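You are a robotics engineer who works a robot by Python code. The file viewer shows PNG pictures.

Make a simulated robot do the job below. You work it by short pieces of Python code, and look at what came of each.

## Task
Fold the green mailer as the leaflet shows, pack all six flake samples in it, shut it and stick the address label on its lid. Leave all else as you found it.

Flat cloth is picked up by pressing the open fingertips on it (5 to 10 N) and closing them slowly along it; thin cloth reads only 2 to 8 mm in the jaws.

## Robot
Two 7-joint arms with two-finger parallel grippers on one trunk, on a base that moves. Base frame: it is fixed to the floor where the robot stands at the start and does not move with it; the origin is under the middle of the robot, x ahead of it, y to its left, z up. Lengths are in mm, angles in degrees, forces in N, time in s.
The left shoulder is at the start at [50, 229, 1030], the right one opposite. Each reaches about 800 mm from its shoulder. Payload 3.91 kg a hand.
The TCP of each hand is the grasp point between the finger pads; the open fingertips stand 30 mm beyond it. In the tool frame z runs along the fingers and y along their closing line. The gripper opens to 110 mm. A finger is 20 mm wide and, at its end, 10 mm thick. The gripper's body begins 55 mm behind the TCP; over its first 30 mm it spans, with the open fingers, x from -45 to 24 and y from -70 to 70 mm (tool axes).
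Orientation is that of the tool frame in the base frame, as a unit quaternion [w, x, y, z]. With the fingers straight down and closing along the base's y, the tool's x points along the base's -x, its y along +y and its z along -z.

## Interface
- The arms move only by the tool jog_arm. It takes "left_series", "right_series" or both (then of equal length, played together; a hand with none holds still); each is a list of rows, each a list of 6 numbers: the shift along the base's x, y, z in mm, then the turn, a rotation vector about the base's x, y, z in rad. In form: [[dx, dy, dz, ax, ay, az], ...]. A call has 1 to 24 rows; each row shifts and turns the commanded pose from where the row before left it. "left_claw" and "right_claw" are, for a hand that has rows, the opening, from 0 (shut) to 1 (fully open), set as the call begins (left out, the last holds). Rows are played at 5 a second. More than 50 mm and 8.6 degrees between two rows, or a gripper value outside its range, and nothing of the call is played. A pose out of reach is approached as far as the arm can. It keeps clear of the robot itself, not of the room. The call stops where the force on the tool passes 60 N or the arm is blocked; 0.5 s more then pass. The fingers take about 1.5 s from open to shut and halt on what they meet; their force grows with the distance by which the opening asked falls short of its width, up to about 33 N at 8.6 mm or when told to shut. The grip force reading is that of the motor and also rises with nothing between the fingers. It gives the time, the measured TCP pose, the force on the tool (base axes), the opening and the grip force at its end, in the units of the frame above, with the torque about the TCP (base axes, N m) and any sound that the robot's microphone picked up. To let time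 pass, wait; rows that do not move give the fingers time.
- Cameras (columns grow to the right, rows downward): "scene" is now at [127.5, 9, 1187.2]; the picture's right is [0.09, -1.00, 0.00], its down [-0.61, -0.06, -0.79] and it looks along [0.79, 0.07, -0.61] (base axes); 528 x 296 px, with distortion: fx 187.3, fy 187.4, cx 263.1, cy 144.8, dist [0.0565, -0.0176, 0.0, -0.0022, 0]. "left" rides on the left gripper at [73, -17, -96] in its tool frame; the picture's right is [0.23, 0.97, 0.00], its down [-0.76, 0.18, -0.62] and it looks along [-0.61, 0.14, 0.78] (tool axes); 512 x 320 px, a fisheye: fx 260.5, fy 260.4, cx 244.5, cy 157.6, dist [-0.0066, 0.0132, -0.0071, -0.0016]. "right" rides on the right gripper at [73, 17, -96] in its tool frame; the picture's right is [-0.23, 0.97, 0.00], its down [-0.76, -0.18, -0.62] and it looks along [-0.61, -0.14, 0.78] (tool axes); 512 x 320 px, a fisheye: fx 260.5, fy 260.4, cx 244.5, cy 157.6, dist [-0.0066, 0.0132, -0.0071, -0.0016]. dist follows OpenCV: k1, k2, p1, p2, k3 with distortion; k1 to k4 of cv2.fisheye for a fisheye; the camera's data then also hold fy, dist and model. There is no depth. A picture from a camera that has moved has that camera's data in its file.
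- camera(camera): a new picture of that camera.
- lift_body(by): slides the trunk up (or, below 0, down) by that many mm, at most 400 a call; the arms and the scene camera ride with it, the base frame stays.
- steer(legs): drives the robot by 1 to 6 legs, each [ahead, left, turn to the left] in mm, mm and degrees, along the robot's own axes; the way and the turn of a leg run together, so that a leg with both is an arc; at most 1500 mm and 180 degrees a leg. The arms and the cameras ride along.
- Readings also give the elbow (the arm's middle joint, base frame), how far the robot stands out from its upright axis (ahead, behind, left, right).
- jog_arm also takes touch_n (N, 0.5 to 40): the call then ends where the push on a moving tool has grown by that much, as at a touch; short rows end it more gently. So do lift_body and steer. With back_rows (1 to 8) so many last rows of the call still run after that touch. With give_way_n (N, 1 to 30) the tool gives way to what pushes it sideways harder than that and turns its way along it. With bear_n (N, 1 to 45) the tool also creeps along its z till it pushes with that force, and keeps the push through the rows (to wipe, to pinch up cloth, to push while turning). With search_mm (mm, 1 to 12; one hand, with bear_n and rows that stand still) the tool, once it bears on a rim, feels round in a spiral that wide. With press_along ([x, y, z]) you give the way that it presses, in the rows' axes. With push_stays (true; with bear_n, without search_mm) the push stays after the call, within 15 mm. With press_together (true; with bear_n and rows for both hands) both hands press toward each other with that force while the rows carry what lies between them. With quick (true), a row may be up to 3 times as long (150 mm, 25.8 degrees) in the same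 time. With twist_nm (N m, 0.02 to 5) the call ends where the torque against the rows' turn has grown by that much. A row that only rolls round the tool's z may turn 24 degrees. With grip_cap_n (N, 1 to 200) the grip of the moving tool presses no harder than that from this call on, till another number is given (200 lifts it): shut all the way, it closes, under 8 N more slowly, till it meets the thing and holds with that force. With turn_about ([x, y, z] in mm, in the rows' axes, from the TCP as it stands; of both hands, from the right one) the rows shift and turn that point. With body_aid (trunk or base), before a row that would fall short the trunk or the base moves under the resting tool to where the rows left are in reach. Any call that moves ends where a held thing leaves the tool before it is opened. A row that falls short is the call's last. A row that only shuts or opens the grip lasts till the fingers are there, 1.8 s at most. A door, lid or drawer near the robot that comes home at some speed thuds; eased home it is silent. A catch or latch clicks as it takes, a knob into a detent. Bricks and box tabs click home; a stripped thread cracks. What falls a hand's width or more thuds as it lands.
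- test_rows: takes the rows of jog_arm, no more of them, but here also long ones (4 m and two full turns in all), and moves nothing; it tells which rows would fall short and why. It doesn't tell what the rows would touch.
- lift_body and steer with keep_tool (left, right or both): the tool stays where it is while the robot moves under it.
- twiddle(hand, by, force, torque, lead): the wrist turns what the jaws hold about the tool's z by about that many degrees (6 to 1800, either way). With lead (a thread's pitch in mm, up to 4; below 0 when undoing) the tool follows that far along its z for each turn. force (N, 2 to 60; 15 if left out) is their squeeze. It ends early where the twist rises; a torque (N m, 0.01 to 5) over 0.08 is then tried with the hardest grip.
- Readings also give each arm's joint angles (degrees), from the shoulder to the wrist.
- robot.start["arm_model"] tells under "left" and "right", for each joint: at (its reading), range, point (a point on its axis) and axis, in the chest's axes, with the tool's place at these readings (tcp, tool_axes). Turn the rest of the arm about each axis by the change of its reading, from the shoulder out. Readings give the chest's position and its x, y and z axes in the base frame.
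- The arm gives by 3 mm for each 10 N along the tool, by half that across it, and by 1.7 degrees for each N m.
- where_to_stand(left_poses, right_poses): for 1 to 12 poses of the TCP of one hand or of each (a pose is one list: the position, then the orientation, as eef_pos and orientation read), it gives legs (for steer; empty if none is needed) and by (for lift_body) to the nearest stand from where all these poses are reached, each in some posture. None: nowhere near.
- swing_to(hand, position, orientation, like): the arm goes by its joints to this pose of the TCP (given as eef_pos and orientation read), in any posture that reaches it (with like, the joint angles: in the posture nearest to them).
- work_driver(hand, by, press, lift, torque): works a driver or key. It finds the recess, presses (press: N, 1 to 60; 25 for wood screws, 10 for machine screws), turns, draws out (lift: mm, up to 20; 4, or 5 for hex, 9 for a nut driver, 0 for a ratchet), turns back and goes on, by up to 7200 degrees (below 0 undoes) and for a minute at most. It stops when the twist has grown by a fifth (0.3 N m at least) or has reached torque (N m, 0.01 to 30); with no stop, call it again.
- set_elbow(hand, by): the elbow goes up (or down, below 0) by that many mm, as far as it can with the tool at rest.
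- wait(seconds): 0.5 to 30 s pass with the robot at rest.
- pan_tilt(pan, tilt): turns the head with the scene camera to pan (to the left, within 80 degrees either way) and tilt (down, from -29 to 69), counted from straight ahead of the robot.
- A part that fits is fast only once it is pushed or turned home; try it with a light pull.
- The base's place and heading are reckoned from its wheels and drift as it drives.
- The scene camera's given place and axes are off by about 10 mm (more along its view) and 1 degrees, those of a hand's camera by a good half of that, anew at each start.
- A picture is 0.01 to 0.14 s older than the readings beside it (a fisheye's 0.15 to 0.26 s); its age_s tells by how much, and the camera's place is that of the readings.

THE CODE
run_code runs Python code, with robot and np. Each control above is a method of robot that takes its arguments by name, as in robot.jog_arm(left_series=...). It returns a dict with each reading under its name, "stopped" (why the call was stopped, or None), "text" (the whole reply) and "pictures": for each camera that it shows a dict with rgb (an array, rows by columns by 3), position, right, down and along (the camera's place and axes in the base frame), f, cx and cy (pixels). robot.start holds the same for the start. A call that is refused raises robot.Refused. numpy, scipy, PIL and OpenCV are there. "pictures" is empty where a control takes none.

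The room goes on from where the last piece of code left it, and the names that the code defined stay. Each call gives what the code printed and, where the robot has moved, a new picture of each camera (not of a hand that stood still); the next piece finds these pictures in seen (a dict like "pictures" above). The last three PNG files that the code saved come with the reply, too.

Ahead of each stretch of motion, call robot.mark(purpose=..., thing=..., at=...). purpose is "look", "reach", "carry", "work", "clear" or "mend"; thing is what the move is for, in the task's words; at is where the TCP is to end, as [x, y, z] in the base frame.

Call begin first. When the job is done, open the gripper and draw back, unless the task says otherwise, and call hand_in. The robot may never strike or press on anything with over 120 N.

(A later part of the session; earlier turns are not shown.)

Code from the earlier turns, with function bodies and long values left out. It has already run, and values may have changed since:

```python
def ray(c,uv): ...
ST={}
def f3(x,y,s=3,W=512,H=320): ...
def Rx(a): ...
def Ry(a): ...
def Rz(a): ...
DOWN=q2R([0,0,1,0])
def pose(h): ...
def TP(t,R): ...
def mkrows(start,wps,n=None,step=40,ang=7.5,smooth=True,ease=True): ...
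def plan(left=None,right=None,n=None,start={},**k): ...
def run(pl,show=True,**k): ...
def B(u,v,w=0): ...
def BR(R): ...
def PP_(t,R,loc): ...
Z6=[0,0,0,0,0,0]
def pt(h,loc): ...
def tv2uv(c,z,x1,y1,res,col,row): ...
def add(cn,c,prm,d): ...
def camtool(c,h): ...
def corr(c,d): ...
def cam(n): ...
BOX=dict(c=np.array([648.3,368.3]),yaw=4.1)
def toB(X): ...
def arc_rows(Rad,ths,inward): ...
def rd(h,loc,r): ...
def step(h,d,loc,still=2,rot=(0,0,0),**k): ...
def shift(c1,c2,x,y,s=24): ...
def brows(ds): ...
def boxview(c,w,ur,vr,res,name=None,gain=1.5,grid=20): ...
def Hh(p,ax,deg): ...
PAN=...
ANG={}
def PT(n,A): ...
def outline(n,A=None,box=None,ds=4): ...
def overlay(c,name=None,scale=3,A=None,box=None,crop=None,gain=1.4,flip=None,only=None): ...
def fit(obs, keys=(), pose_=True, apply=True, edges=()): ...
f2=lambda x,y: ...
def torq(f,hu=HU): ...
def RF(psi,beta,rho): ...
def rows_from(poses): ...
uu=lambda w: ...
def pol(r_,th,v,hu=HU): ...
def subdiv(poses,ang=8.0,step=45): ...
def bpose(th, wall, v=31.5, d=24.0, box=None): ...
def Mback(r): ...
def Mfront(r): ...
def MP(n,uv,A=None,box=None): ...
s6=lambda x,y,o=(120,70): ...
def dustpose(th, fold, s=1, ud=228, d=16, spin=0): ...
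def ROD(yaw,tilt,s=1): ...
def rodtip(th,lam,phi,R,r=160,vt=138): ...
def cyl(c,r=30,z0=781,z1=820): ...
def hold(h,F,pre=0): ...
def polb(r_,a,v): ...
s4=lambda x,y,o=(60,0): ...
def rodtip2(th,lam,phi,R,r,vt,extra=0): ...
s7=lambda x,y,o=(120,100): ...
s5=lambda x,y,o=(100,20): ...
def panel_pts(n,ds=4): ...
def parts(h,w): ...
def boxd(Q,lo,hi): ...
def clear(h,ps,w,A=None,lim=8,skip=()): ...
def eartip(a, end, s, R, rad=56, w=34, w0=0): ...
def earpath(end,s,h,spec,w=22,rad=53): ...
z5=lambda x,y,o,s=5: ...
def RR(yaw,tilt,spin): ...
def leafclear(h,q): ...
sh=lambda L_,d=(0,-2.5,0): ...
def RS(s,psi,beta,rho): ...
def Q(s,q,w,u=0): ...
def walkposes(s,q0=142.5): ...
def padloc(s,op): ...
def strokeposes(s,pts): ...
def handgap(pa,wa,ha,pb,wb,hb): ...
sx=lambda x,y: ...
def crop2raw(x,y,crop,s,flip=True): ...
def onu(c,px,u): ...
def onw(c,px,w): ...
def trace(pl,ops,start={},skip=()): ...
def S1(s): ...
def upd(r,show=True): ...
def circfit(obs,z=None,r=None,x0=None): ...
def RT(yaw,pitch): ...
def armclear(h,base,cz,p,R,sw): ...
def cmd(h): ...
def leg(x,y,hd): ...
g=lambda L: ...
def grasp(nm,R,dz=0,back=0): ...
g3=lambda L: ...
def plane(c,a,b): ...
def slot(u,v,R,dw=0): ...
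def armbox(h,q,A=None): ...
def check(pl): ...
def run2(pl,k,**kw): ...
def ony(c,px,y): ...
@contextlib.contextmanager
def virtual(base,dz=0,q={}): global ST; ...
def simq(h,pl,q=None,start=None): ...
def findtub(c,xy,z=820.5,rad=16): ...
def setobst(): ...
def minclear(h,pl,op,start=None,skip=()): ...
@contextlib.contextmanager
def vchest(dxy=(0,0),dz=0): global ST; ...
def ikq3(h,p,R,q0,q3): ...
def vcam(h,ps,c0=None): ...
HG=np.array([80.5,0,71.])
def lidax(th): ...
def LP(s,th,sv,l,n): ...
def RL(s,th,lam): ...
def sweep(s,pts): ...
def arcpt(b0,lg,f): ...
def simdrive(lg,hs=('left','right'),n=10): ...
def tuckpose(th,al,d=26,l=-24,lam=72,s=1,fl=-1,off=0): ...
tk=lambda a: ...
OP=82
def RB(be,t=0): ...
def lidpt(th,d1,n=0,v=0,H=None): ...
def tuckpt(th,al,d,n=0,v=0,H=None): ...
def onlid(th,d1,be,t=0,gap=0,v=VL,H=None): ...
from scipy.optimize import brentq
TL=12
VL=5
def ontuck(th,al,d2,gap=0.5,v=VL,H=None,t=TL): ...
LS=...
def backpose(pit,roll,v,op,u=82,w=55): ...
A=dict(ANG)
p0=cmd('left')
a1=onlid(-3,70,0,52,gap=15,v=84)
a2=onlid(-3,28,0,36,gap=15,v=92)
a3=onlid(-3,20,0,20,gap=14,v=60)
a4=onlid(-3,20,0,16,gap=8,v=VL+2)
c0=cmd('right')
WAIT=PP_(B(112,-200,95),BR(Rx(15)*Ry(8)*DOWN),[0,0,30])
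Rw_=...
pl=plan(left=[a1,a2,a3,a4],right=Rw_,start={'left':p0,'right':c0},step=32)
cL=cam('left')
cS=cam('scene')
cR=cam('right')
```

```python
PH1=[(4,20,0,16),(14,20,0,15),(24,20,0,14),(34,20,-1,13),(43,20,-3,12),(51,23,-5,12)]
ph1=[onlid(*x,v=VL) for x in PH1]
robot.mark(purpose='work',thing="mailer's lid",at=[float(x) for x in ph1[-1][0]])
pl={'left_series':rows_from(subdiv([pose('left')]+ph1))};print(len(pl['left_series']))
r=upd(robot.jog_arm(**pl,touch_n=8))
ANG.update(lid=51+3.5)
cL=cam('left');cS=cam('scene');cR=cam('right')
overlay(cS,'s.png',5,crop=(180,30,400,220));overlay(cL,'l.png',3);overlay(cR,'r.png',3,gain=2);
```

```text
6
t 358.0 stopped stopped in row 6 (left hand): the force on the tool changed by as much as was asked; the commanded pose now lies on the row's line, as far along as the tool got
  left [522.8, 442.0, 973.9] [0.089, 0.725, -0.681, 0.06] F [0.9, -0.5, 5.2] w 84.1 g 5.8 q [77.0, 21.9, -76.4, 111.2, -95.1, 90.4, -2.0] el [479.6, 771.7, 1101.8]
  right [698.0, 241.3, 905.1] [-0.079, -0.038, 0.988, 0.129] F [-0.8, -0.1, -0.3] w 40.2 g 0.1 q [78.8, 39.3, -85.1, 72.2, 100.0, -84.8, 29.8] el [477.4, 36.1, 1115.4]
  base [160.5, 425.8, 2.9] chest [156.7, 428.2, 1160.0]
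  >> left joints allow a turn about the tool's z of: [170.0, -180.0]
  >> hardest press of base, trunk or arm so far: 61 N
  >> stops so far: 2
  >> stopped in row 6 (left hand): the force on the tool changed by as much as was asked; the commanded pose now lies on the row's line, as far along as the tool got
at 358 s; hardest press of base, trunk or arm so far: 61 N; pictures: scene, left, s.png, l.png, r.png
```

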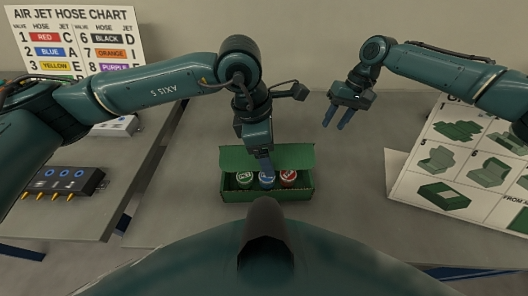

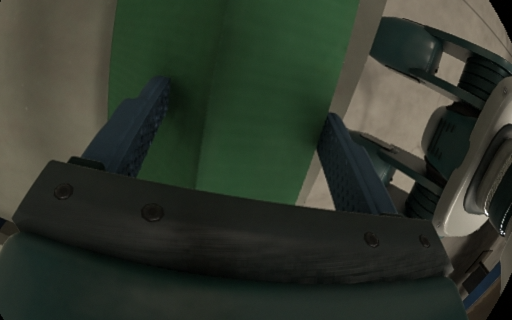

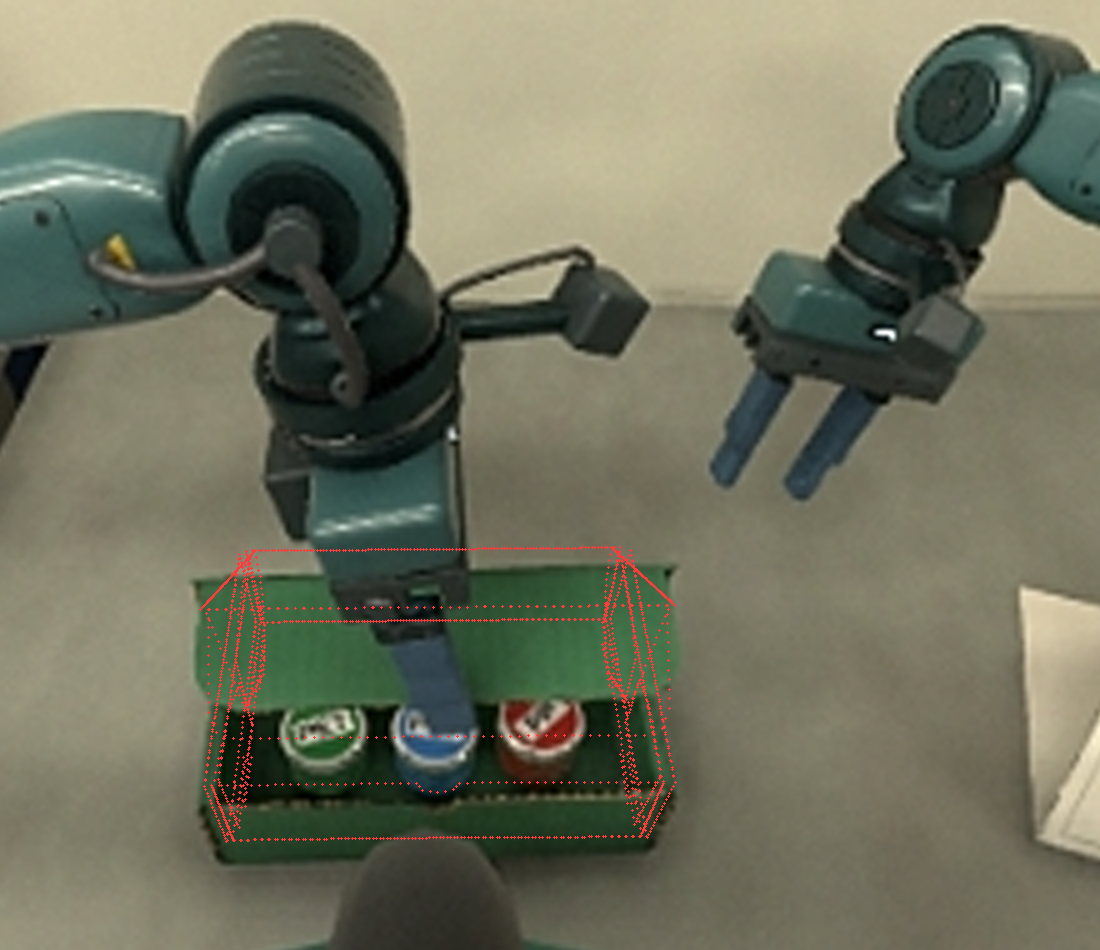

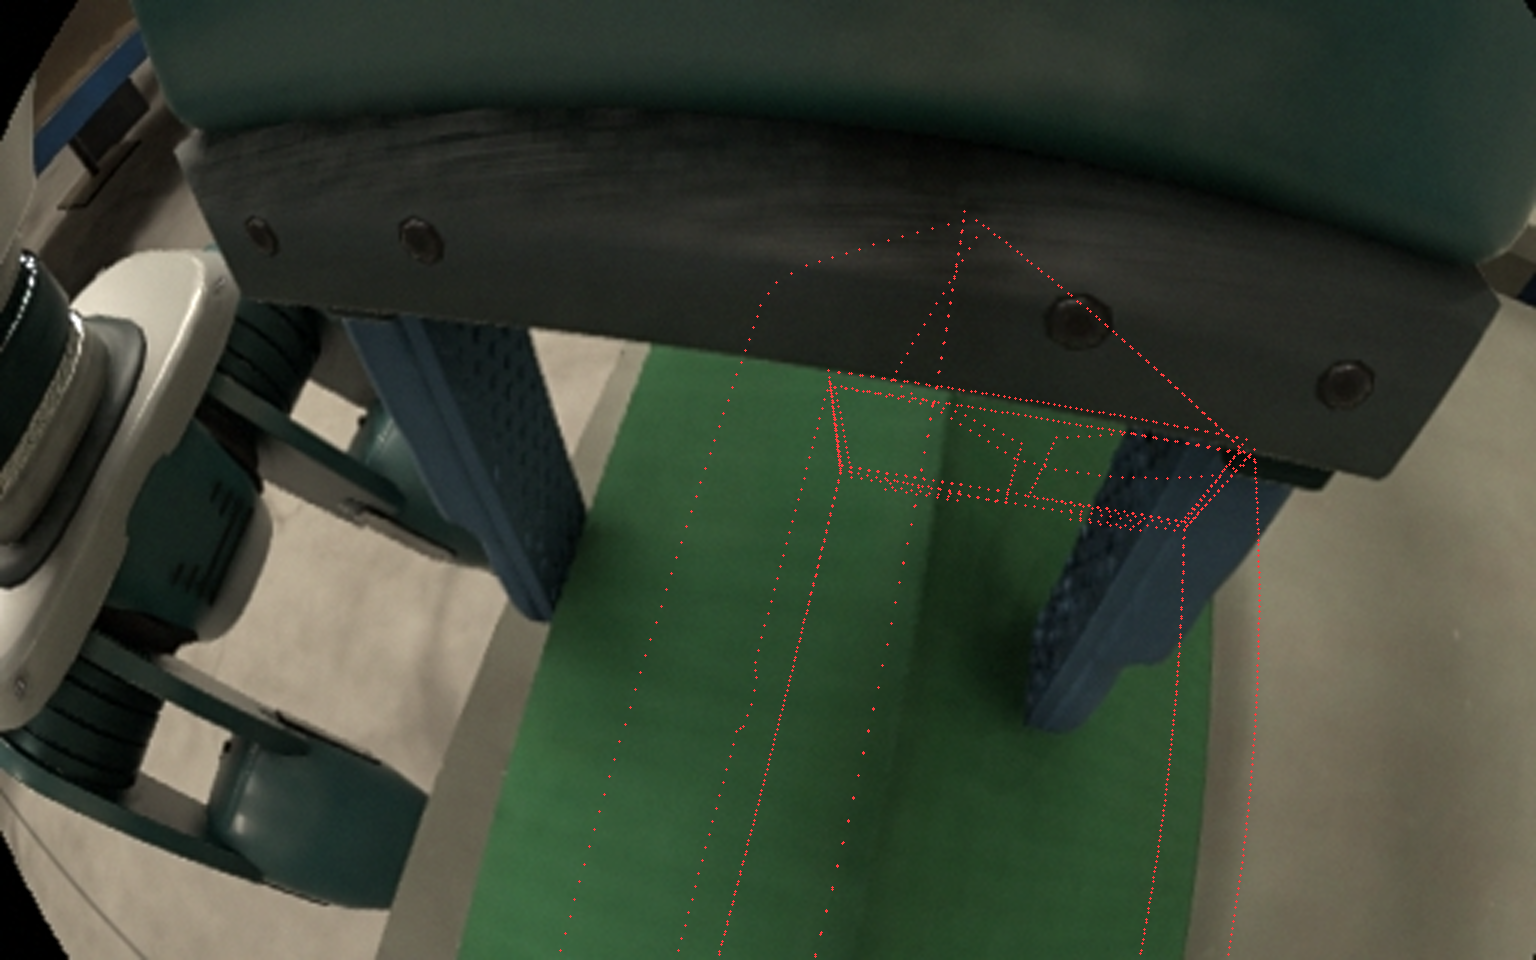

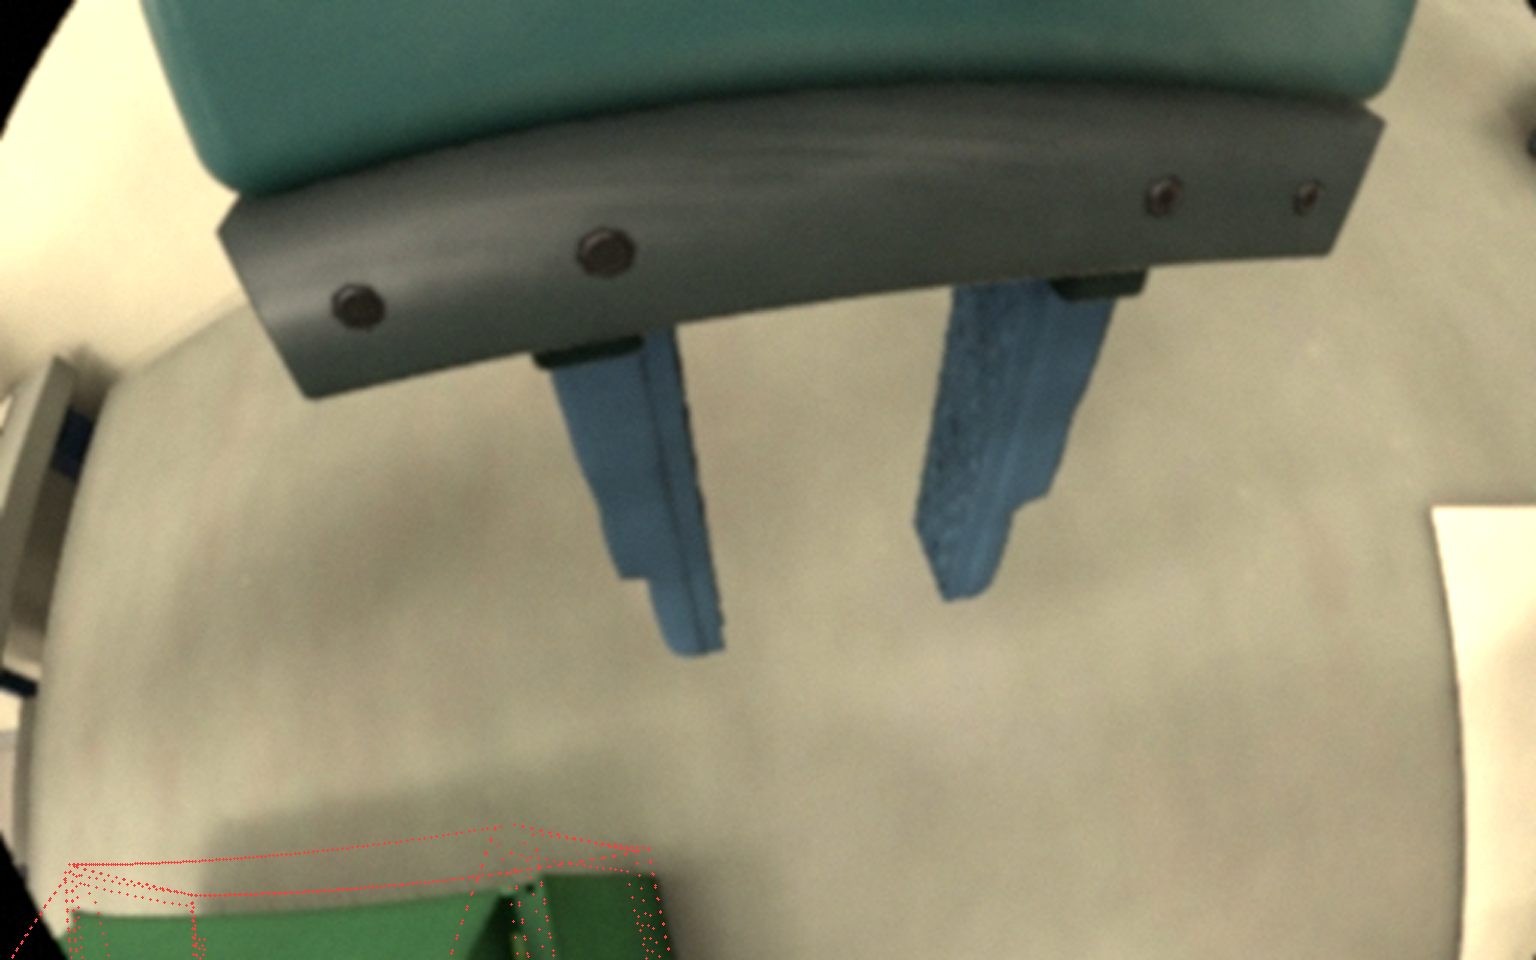

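```python
cS_a,cL_a,cR_a=cS,cL,cR
overlay(cS,'s.png',8,crop=(205,125,330,215),only=[],gain=2);overlay(cR,'r.png',6,crop=(0,250,256,320),only=[],gain=2.5)
print(toB(pt('left',[-10,-42,30])),toB(pt('left',[-10,42,30])),ST['left_torque'])
```

```text
[ -9.66719211   4.01052617 159.82428178] [-93.57312633   3.88212295 163.79639907] [0.0, -0.39, 0.03]
at 358 s; hardest press of base, trunk or arm so far: 61 N; pictures: s.png, r.png
```

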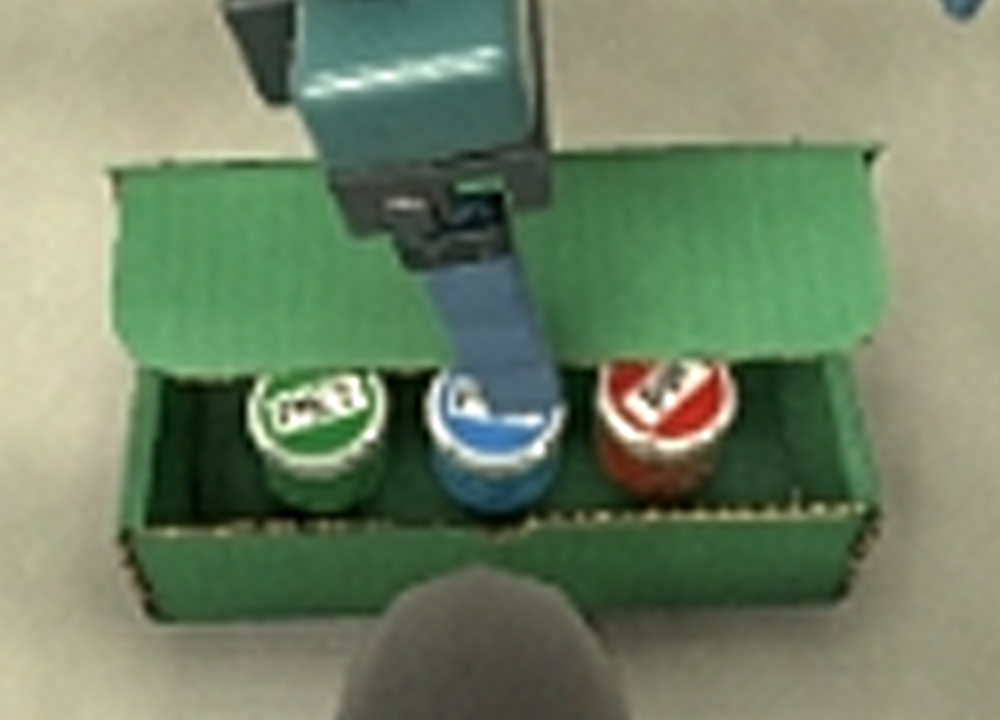

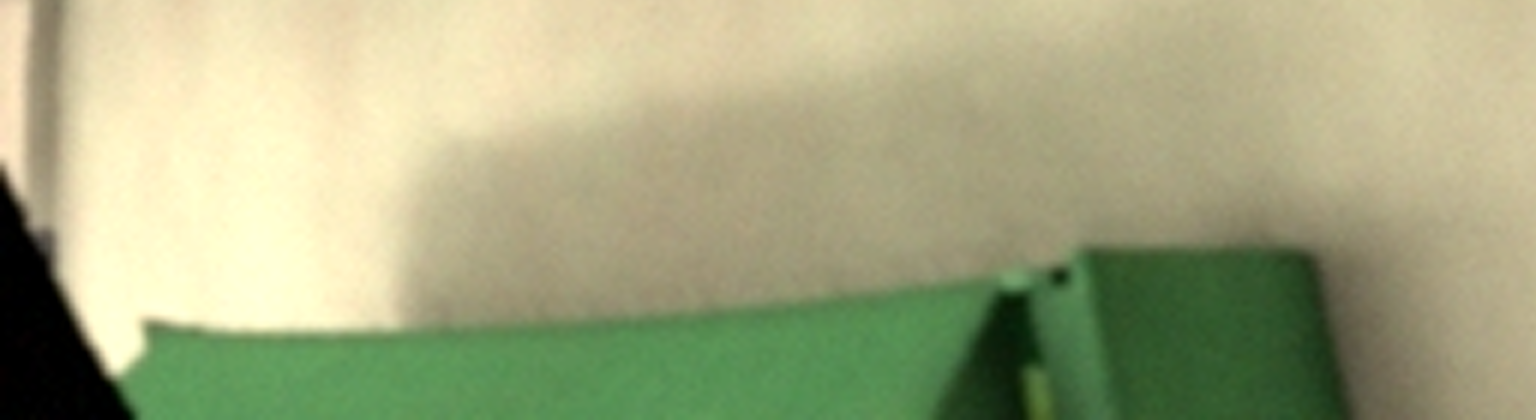

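```python
BOX0=dict(c=BOX['c'].copy(),yaw=BOX['yaw'])
S8=lambda x,y:crop2raw(x,y,(205,125),8,False);R6=lambda x,y:crop2raw(x,y,(0,250),6,True)
ANG.update(lid=42,back=90,tuck=64);BOX['c']=B(-13,0)[:2]
obs=[(cS,'front',(-144.8,116),S8(137,533)),(cS,'front',(-144.8,-116),S8(864,511)),(cS,'base',(-76.5,119.5),S8(150,614)),(cS,'base',(-76.5,-119.5),S8(847,599)),
(cS,'lid',(292.5,110.5),S8(107,177)),(cS,'lid',(292.5,-110.5),S8(882,154)),
(cR,'base',(76.5,-119.5),R6(1310,255)),(cR,'outR',(77.5,-189.3),R6(1080,250)),(cR,'back',(145.8,116),R6(147,328)),(cR,'lid',(145.8,-110.5),R6(1003,284))]
ed=[(cL,'tuck',np.array(f3(*p))) for p in [(952,400),(902,690),(857,950),(657,345),(562,600),(462,955)]]+[(cS,'tuck',np.array(S8(*p))) for p in [(230,372),(760,357)]]
fit(obs,keys=('back','lid','tuck'),edges=ed)
print(Rz(-BOX0['yaw']).apply(np.r_[BOX['c']-BOX0['c'],0]))
overlay(cS,'s.png',8,crop=(205,125,330,215),gain=2);overlay(cL,'l.png',3);overlay(cR,'r.png',6,crop=(0,250,256,320),gain=2.5)
print(toB(pt('left',[-10,-42,30])),toB(pt('left',[-10,42,30])),toB(MP('lid',(292.5,0))),toB(MP('tuck',(352,0))),toB(MP('lid',(145.8,0))))
```

```text
box [561.8 443.1] 4.2 {'back': np.float64(91.5), 'lid': np.float64(37.3), 'tuck': np.float64(56.9)} res [ 0.3  0.4  1.2  0.9  1.8  0.9 -0.3  0.6  0.5 -2.1  1.6 -1.4  1.  -0.3
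  0.9  0.6  0.8  0.9 -0.2  0.4  0.6  0.3  2.5  0.1  0.9  0.1  2.9  2.5]
[-11.17568356  -0.66389981   0.        ]
[  1.58828384   4.64791988 159.82428178] [-82.30755513   5.95577585 163.79639907] [-1.73853963e+01 -1.22744806e-14  1.85303672e+02] [-7.65806689e+01 -2.07917680e-14  1.79289547e+02] [ 7.46626701e+01 -3.02274666e-14  7.10756394e+01]
at 358 s; hardest press of base, trunk or arm so far: 61 N; pictures: s.png, l.png, r.png
```

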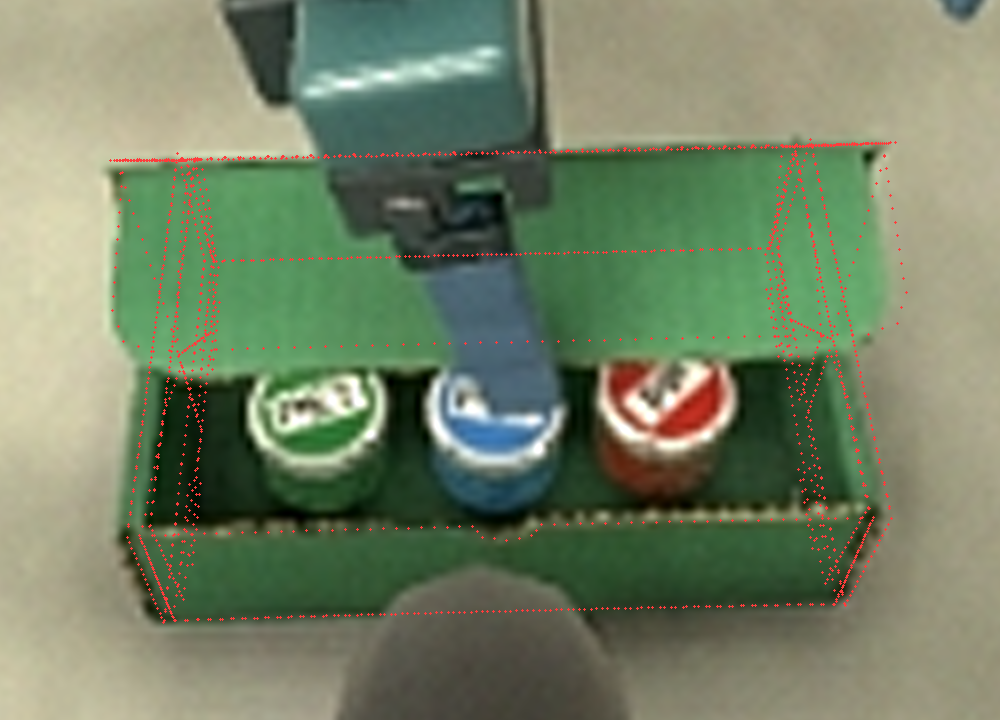

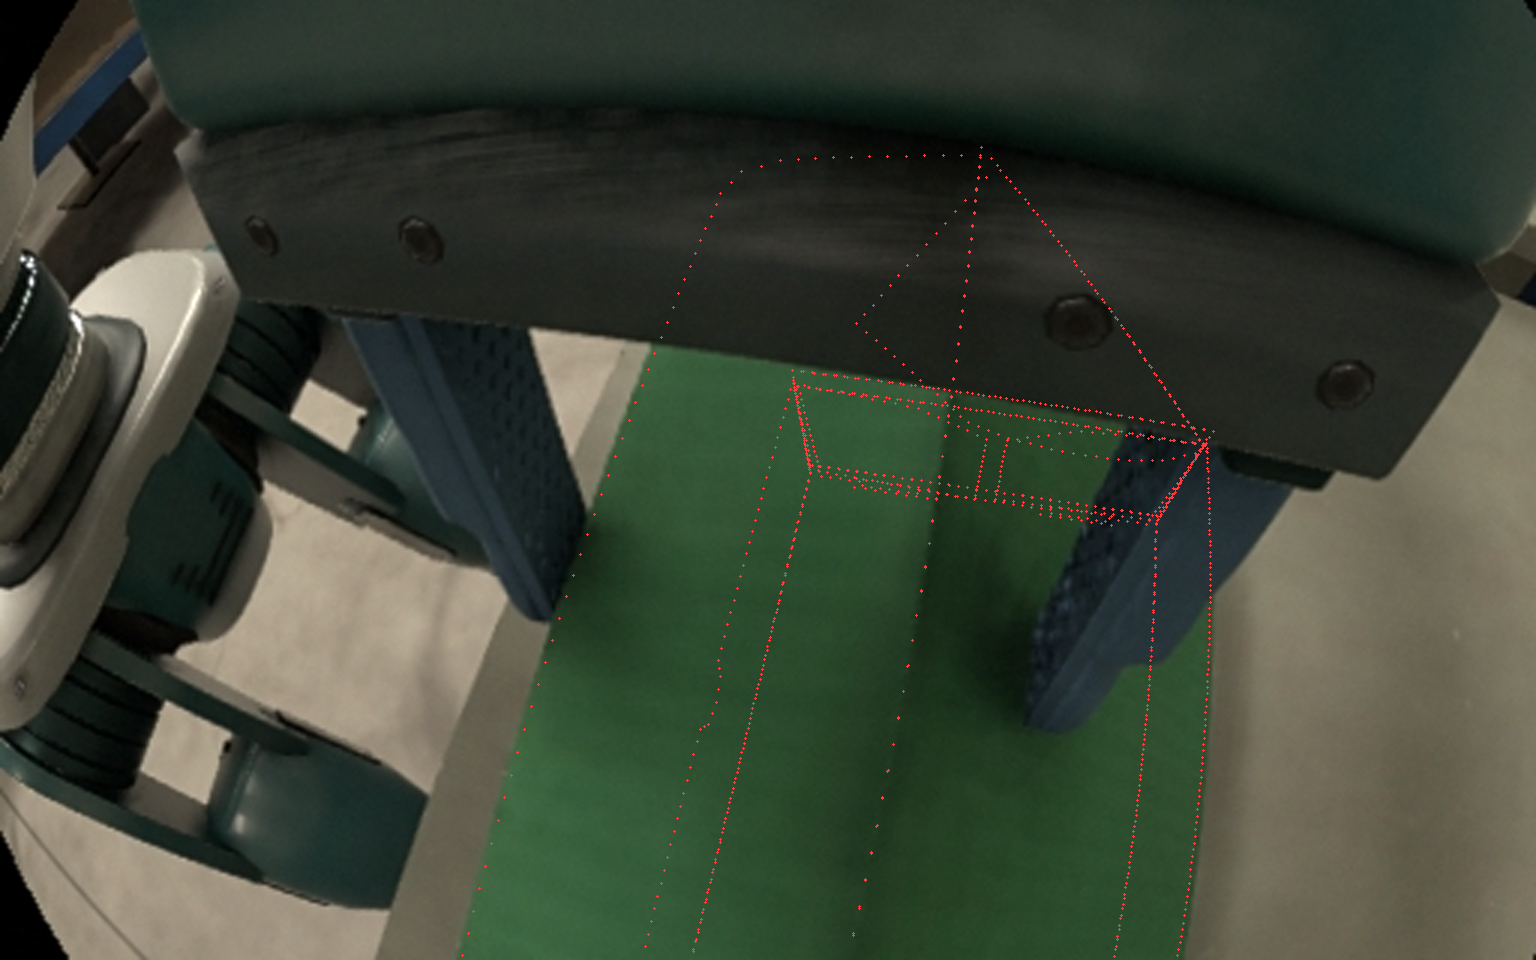

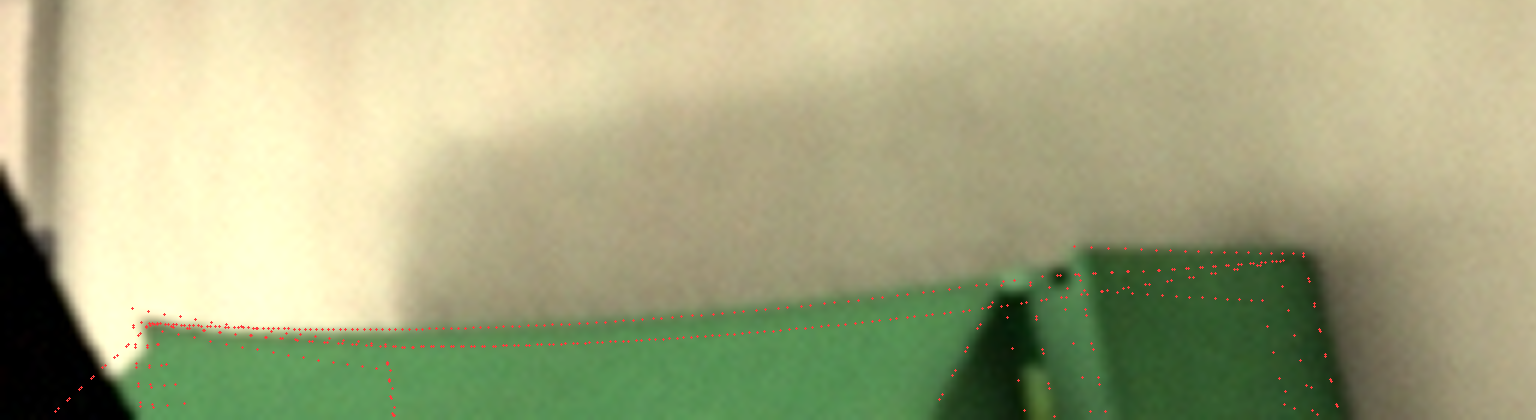

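```python
setobst();HG=np.array([74.8,0,71.]);ANG.update(lid=38.7,tuck=62)
OP=93;VL=5
ps=[onlid(40,31.5,-3,12,v=VL),onlid(45,31,-3.5,12,v=VL),onlid(50,31,-4,12,v=VL),onlid(55,31,-4.5,12,v=VL)]
c0=cmd('left');rows=rows_from([c0]+ps);print(np.round(rows,2))
r=upd(robot.jog_arm(left_series=rows,left_claw=OP/110,touch_n=8))
ANG.update(lid=53.5)
cL=cam('left');cS=cam('scene');cR=cam('right')
overlay(cS,'s.png',8,crop=(205,125,330,215),gain=2);overlay(cL,'l.png',3);overlay(cR,'r.png',6,crop=(0,250,256,320),gain=2.5)
print(toB(pt('left',[-10,-OP/2,30])),toB(pt('left',[-10,OP/2,30])),toB(MP('lid',(292.5,0))),toB(MP('tuck',(352,0))))
```

```text
[[-3.53 -0.8   3.43  0.    0.01  0.02]
 [-7.53 -0.55 -5.95 -0.    0.01  0.  ]
 [-6.6  -0.48 -6.97 -0.    0.01 -0.  ]
 [-5.93 -0.43 -7.54 -0.    0.01  0.  ]]
t 359.8 stopped None
  left [500.6, 439.8, 955.7] [0.104, 0.73, -0.674, 0.042] F [0.4, -1.4, 3.0] w 93.2 g 0.0 q [74.5, 21.9, -78.0, 113.6, -95.6, 89.4, 1.3] el [474.4, 772.3, 1085.5]
  right [698.3, 241.2, 905.1] [-0.079, -0.038, 0.988, 0.129] F [1.2, -0.3, -0.8] w 40.2 g 0.0 q [78.8, 39.3, -85.1, 72.2, 100.0, -84.8, 29.8] el [477.4, 36.1, 1115.4]
  base [160.5, 425.8, 2.9] chest [157.0, 428.1, 1160.0]
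  >> left joints allow a turn about the tool's z of: [170.0, -170.0]
  >> hardest press of base, trunk or arm so far: 61 N
  >> stops so far: 2
[-17.9211027    4.75453495 139.31037573] [-110.49781462    5.05179807  148.16836908] [-4.55351889e+01 -2.59849480e-14  1.55178937e+02] [-9.85410015e+01 -1.64533999e-14  1.28148698e+02]
at 360 s; hardest press of base, trunk or arm so far: 61 N; pictures: scene, left, s.png, l.png, r.png
```

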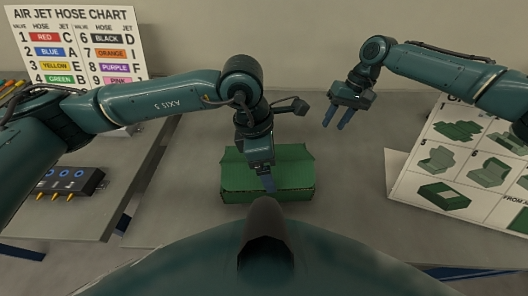

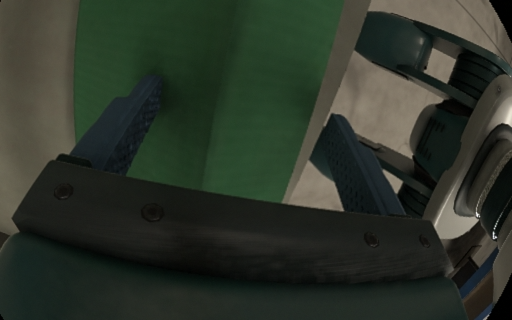

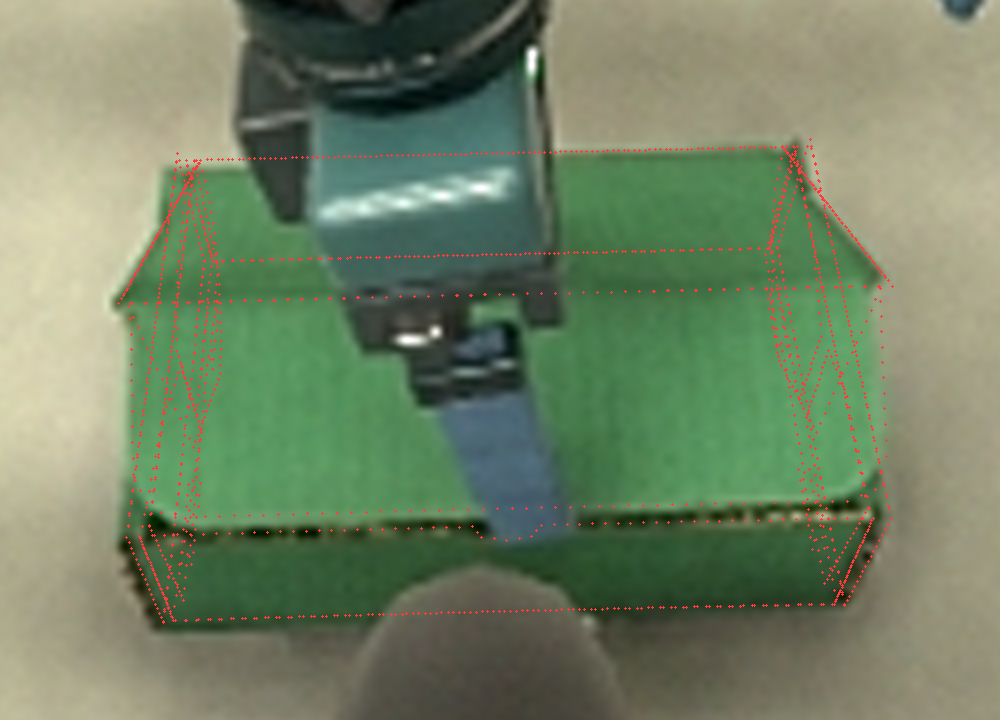

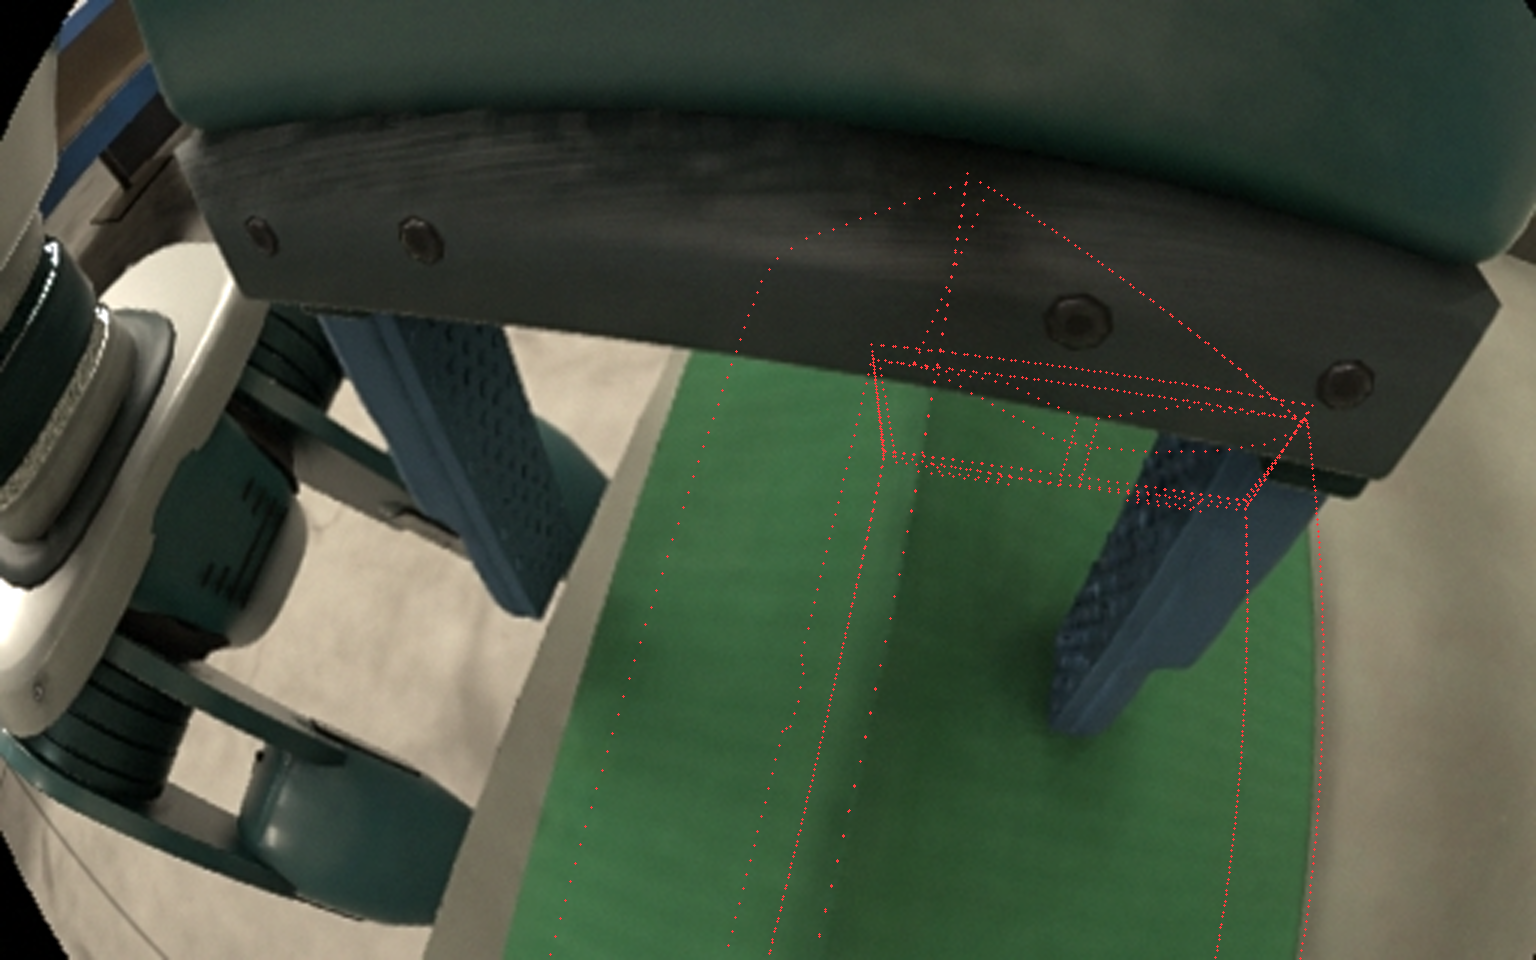

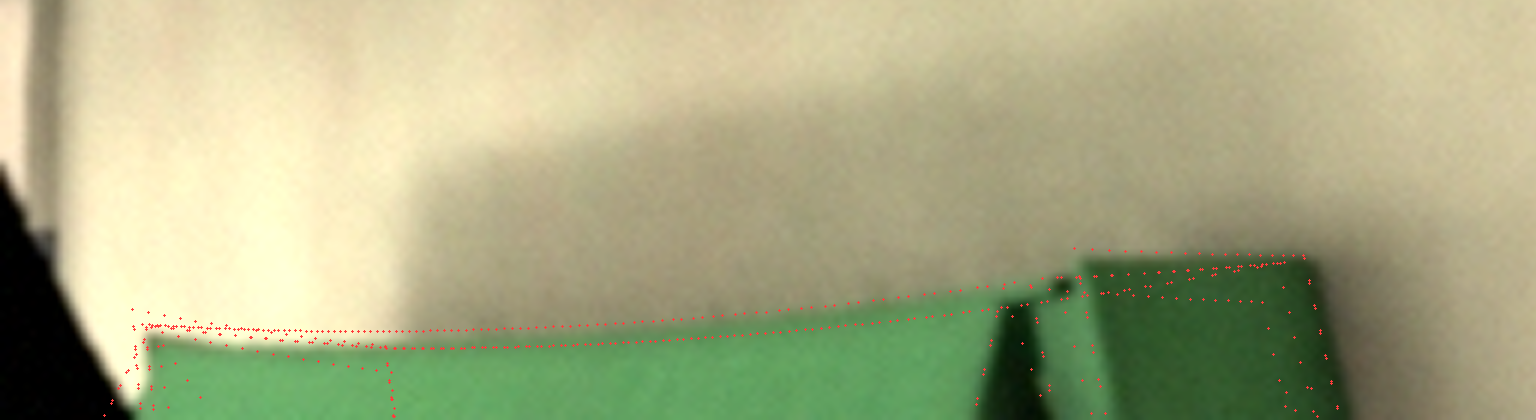

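```python
def line2d(obs):
    # line along v seen by several cameras -> (u,w)
    A=[];b=[]
    for c,px in obs:
        o=toB(c['position']);d=Rz(-BOX['yaw']).apply(ray(c,px)[0]);n=np.array([d[2],-d[0]]);n/=np.linalg.norm(n);A.append(n);b.append(n@o[[0,2]])
    A=np.array(A);b=np.array(b);x=np.linalg.lstsq(A,b,rcond=None)[0];return x.round(1),(A@x-b).round(1)
BOX['c']=B(-2,0)[:2];setobst()
print('tip',line2d([(cL,f3(*p)) for p in [(692,352),(597,650),(503,955)]]+[(cS,S8(*p)) for p in [(220,528),(760,512)]]))
print('crease',line2d([(cL,f3(*p)) for p in [(928,390),(885,650),(815,955)]]+[(cS,S8(*p)) for p in [(200,302),(760,288)]]))
print('hinge',line2d([(cL,f3(*p)) for p in [(1310,540),(1313,750),(1298,950)]]+[(cS,S8(*p)) for p in [(250,168),(700,150)]]+[(cR,R6(*p)) for p in [(300,350),(600,338),(900,308)]]))
print('front top',onw(cS,S8(300,531),70),onw(cS,S8(800,518),70),'front bottom',onw(cS,S8(200,628),0),onw(cS,S8(800,607),0),'rear corner',onw(cR,R6(1315,262),0),onw(cR,R6(1085,260),72))
print(toB(pt('left',[-10,-OP/2,30])),toB(pt('left',[10,-OP/2,30])))
print('earlier tip',line2d([(cL_a,f3(*p)) for p in [(657,345),(562,600),(462,955)]]+[(cS_a,S8(*p)) for p in [(230,375),(760,360)]]))
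print('earlier crease',line2d([(cL_a,f3(*p)) for p in [(952,400),(902,690),(857,950)]]+[(cS_a,S8(*p)) for p in [(200,170),(760,152)]]))
```

```text
tip (array([-103. ,  135.4]), array([-1.1,  1. ,  0.1, -0.4,  0.3]))
crease (array([-43.7, 155.5]), array([-0.7,  0.4,  0.3, -0.1,  0.1]))
hinge (array([74.5, 70.7]), array([-0.7, -0.3,  1.1, -1.6,  1.4, -1.2,  0.3,  0.9]))
front top [-74.3  65.5  70. ] [-74. -93.  70.] front bottom [-76.7 106.9   0. ] [ -74.6 -104.2    0. ] rear corner [  77.8 -120.4    0. ] [  78.  -122.7   72. ]
[-15.9211027    4.75453495 139.31037573] [-15.59827744 -14.8323234  143.34159935]
earlier tip (array([-78.1, 172.9]), array([ 0.1, -0.3,  0.2, -0.3,  0.3]))
earlier crease (array([-15.1, 180.9]), array([-0.1, -0.6,  0.7, -0.8,  0.8]))
at 360 s; hardest press of base, trunk or arm so far: 61 N; pictures: none, as the robot has not moved
```

```python
PAN['tuck']=('lid',(292.5,0,0),(0,-1,0),[(292.5,-107),(343,-105),(352,-101),(355,-93),(355,93),(352,101),(343,105),(292.5,107)])
HG=np.array([74.5,0,71.]);ANG.update(back=91.6,lid=52.4,tuck=56)
P1=toB(pt('left',[-10,-OP/2,30]));Rl_=pose('left')[1]
P1n=HG+Ry(-6).apply(P1-HG);print(P1,P1n)
L1=PP_(B(*P1n),Rl_,[-10,-OP/2,30])
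BP=backpose(-17,25,8,40,u=78.7,w=46)
Rw_=[backpose(-14,22,-70,40,u=98,w=68),backpose(-17,25,0,40,u=88,w=50),BP]
pl=plan(right=Rw_,step=22);n=len(pl['right_series'])
pl['left_series']=mkrows(pose('left'),[L1],4)+[Z6]*(n-4)
trace(pl,{'left':OP,'right':40});check(pl)
OP2=66
def seq2(H=np.array([76.5,0,71.])):
    global OP
    o=OP;OP=OP2;out=[ontuck(th,al,40,H=H) for th,al in [(60,58),(60,70),(60,82),(60,94),(60,102),(60.5,108),(64,108),(68,108),(71,106),(73,104)]];OP=o;return out
for p,be,d1 in seq2(): print(round(be,1),round(d1),toB(p[0]+p[1].apply([-10,OP2/2,30])).round(1),handgap(p,OP2,'left',BP,40,'right'))
```

```text
[-15.9211027    4.75453495 139.31037573] [-22.56614504   4.75453495 129.48458543]
0  r [ 118. -194.   92.] [] l [-63.  -5. 144.] ['tip-/lid:-0'] 123
1  r [ 117. -175.   84.] [] l [-65.  -5. 141.] ['tip-/lid:-4'] 112
2  r [ 115. -155.   77.] [] l [-68.  -5. 138.] ['tip-/lid:-6'] 102
3  r [ 113. -136.   70.] [] l [-69.  -5. 136.] ['tip-/lid:-6'] 93
4  r [ 111. -116.   64.] [] l [-69.  -5. 136.] ['tip-/lid:-6'] 85
5  r [108. -97.  58.] [] l [-69.  -5. 136.] ['tip-/lid:-6'] 79
6  r [106. -77.  52.] [] l [-69.  -5. 136.] ['tip-/lid:-6'] 74
7  r [105. -57.  47.] [] l [-69.  -5. 136.] ['tip-/lid:-6'] 72
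8  r [102. -38.  42.] [] l [-69.  -5. 136.] ['tip-/lid:-6'] 60
9  r [ 96. -19.  36.] [] l [-69.  -5. 136.] ['tip-/lid:-6'] 49
10  r [ 88. -13.  33.] ['tip+/back:2', 'tip-/back:1'] l [-69.  -5. 136.] ['tip-/lid:-6'] 40
right arm-box 107
left arm-box 137
right q_end [ 70.  17. -85.  61. 104. -78.  34.] maxerr 0.001 elbow [ 507.  146. 1060.] leaflet clear (arm,hand) [57 99]
left q_end [ 74.  22. -79. 115. -97.  89.   2.] maxerr 0.0 elbow [ 473.  773. 1080.] leaflet clear (arm,hand) [411 307]
11 rows: every row is in reach
2.2 33 [-86.6   5.  126.9] (43, ('fin-', 'cam'))
6.3 38 [-82.2   5.  119.8] (43, ('fin-', 'cam'))
8.9 44 [-76.4   5.  113.8] (41, ('fin-', 'cam'))
9.5 52 [-69.4   5.  109.1] (38, ('fin-', 'cam'))
8.9 58 [-64.3   5.  106.8] (36, ('body', 'cam'))
8.4 63 [-60.6   5.  104.3] (34, ('body', 'cam'))
11.9 63 [-62.4   5.   95.9] (34, ('body', 'cam'))
15.9 63 [-63.8   5.   86.2] (35, ('body', 'cam'))
19.3 61 [-65.8   5.   78.9] (38, ('body', 'cam'))
21.6 60 [-67.4   5.   74. ] (41, ('body', 'cam'))
at 360 s; hardest press of base, trunk or arm so far: 61 N; pictures: scene
```

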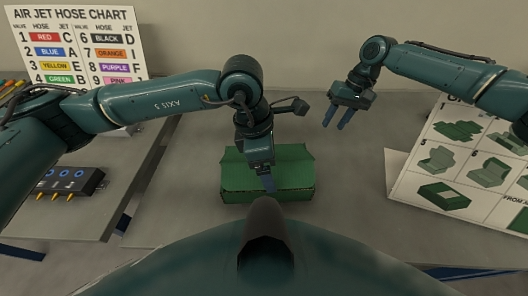

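```python
robot.mark(purpose='reach',thing="mailer's back wall (backstop)",at=[float(x) for x in BP[0]])
r=run(pl);ANG.update(lid=58.4)
cL=cam('left');cS=cam('scene');cR=cam('right')
overlay(cS,'s.png',8,crop=(205,125,330,215),gain=2);overlay(cL,'l.png',3);overlay(cR,'r.png',3,gain=2)
print(toB(pt('left',[-10,-OP/2,30])),toB(pt('left',[-10,OP/2,30])),toB(pt('right',[10,25,30])),toB(pt('right',[10,-25,30])))
```

```text
t 362.5 stopped None
  left [495.8, 438.8, 944.9] [0.106, 0.731, -0.673, 0.041] F [0.6, 0.1, 0.4] w 93.2 g 0.1 q [73.1, 22.2, -79.1, 114.2, -97.0, 88.4, 1.7] el [471.5, 775.3, 1079.8]
  right [659.0, 426.2, 839.7] [-0.152, -0.068, 0.963, 0.21] F [0.4, 0.5, 0.3] w 40.2 g 0.1 q [69.1, 16.8, -83.1, 61.3, 102.5, -78.4, 33.9] el [506.9, 145.5, 1057.6]
  base [160.5, 425.8, 2.9] chest [158.5, 428.3, 1163.0]
  >> left joints allow a turn about the tool's z of: [170.0, -170.0]
  >> right joints allow a turn about the tool's z of: [140.0, -200.0]
  >> hardest press of base, trunk or arm so far: 61 N
  >> stops so far: 2
[-20.95271082   4.17321162 128.31001023] [-113.48869652    4.25551955  137.58818765] [79.38481075  9.59871279 46.31636504] [ 79.43594614 -35.64979886  25.04268227]
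at 362 s; hardest press of base, trunk or arm so far: 61 N; pictures: scene, right, left, s.png, l.png, r.png
```

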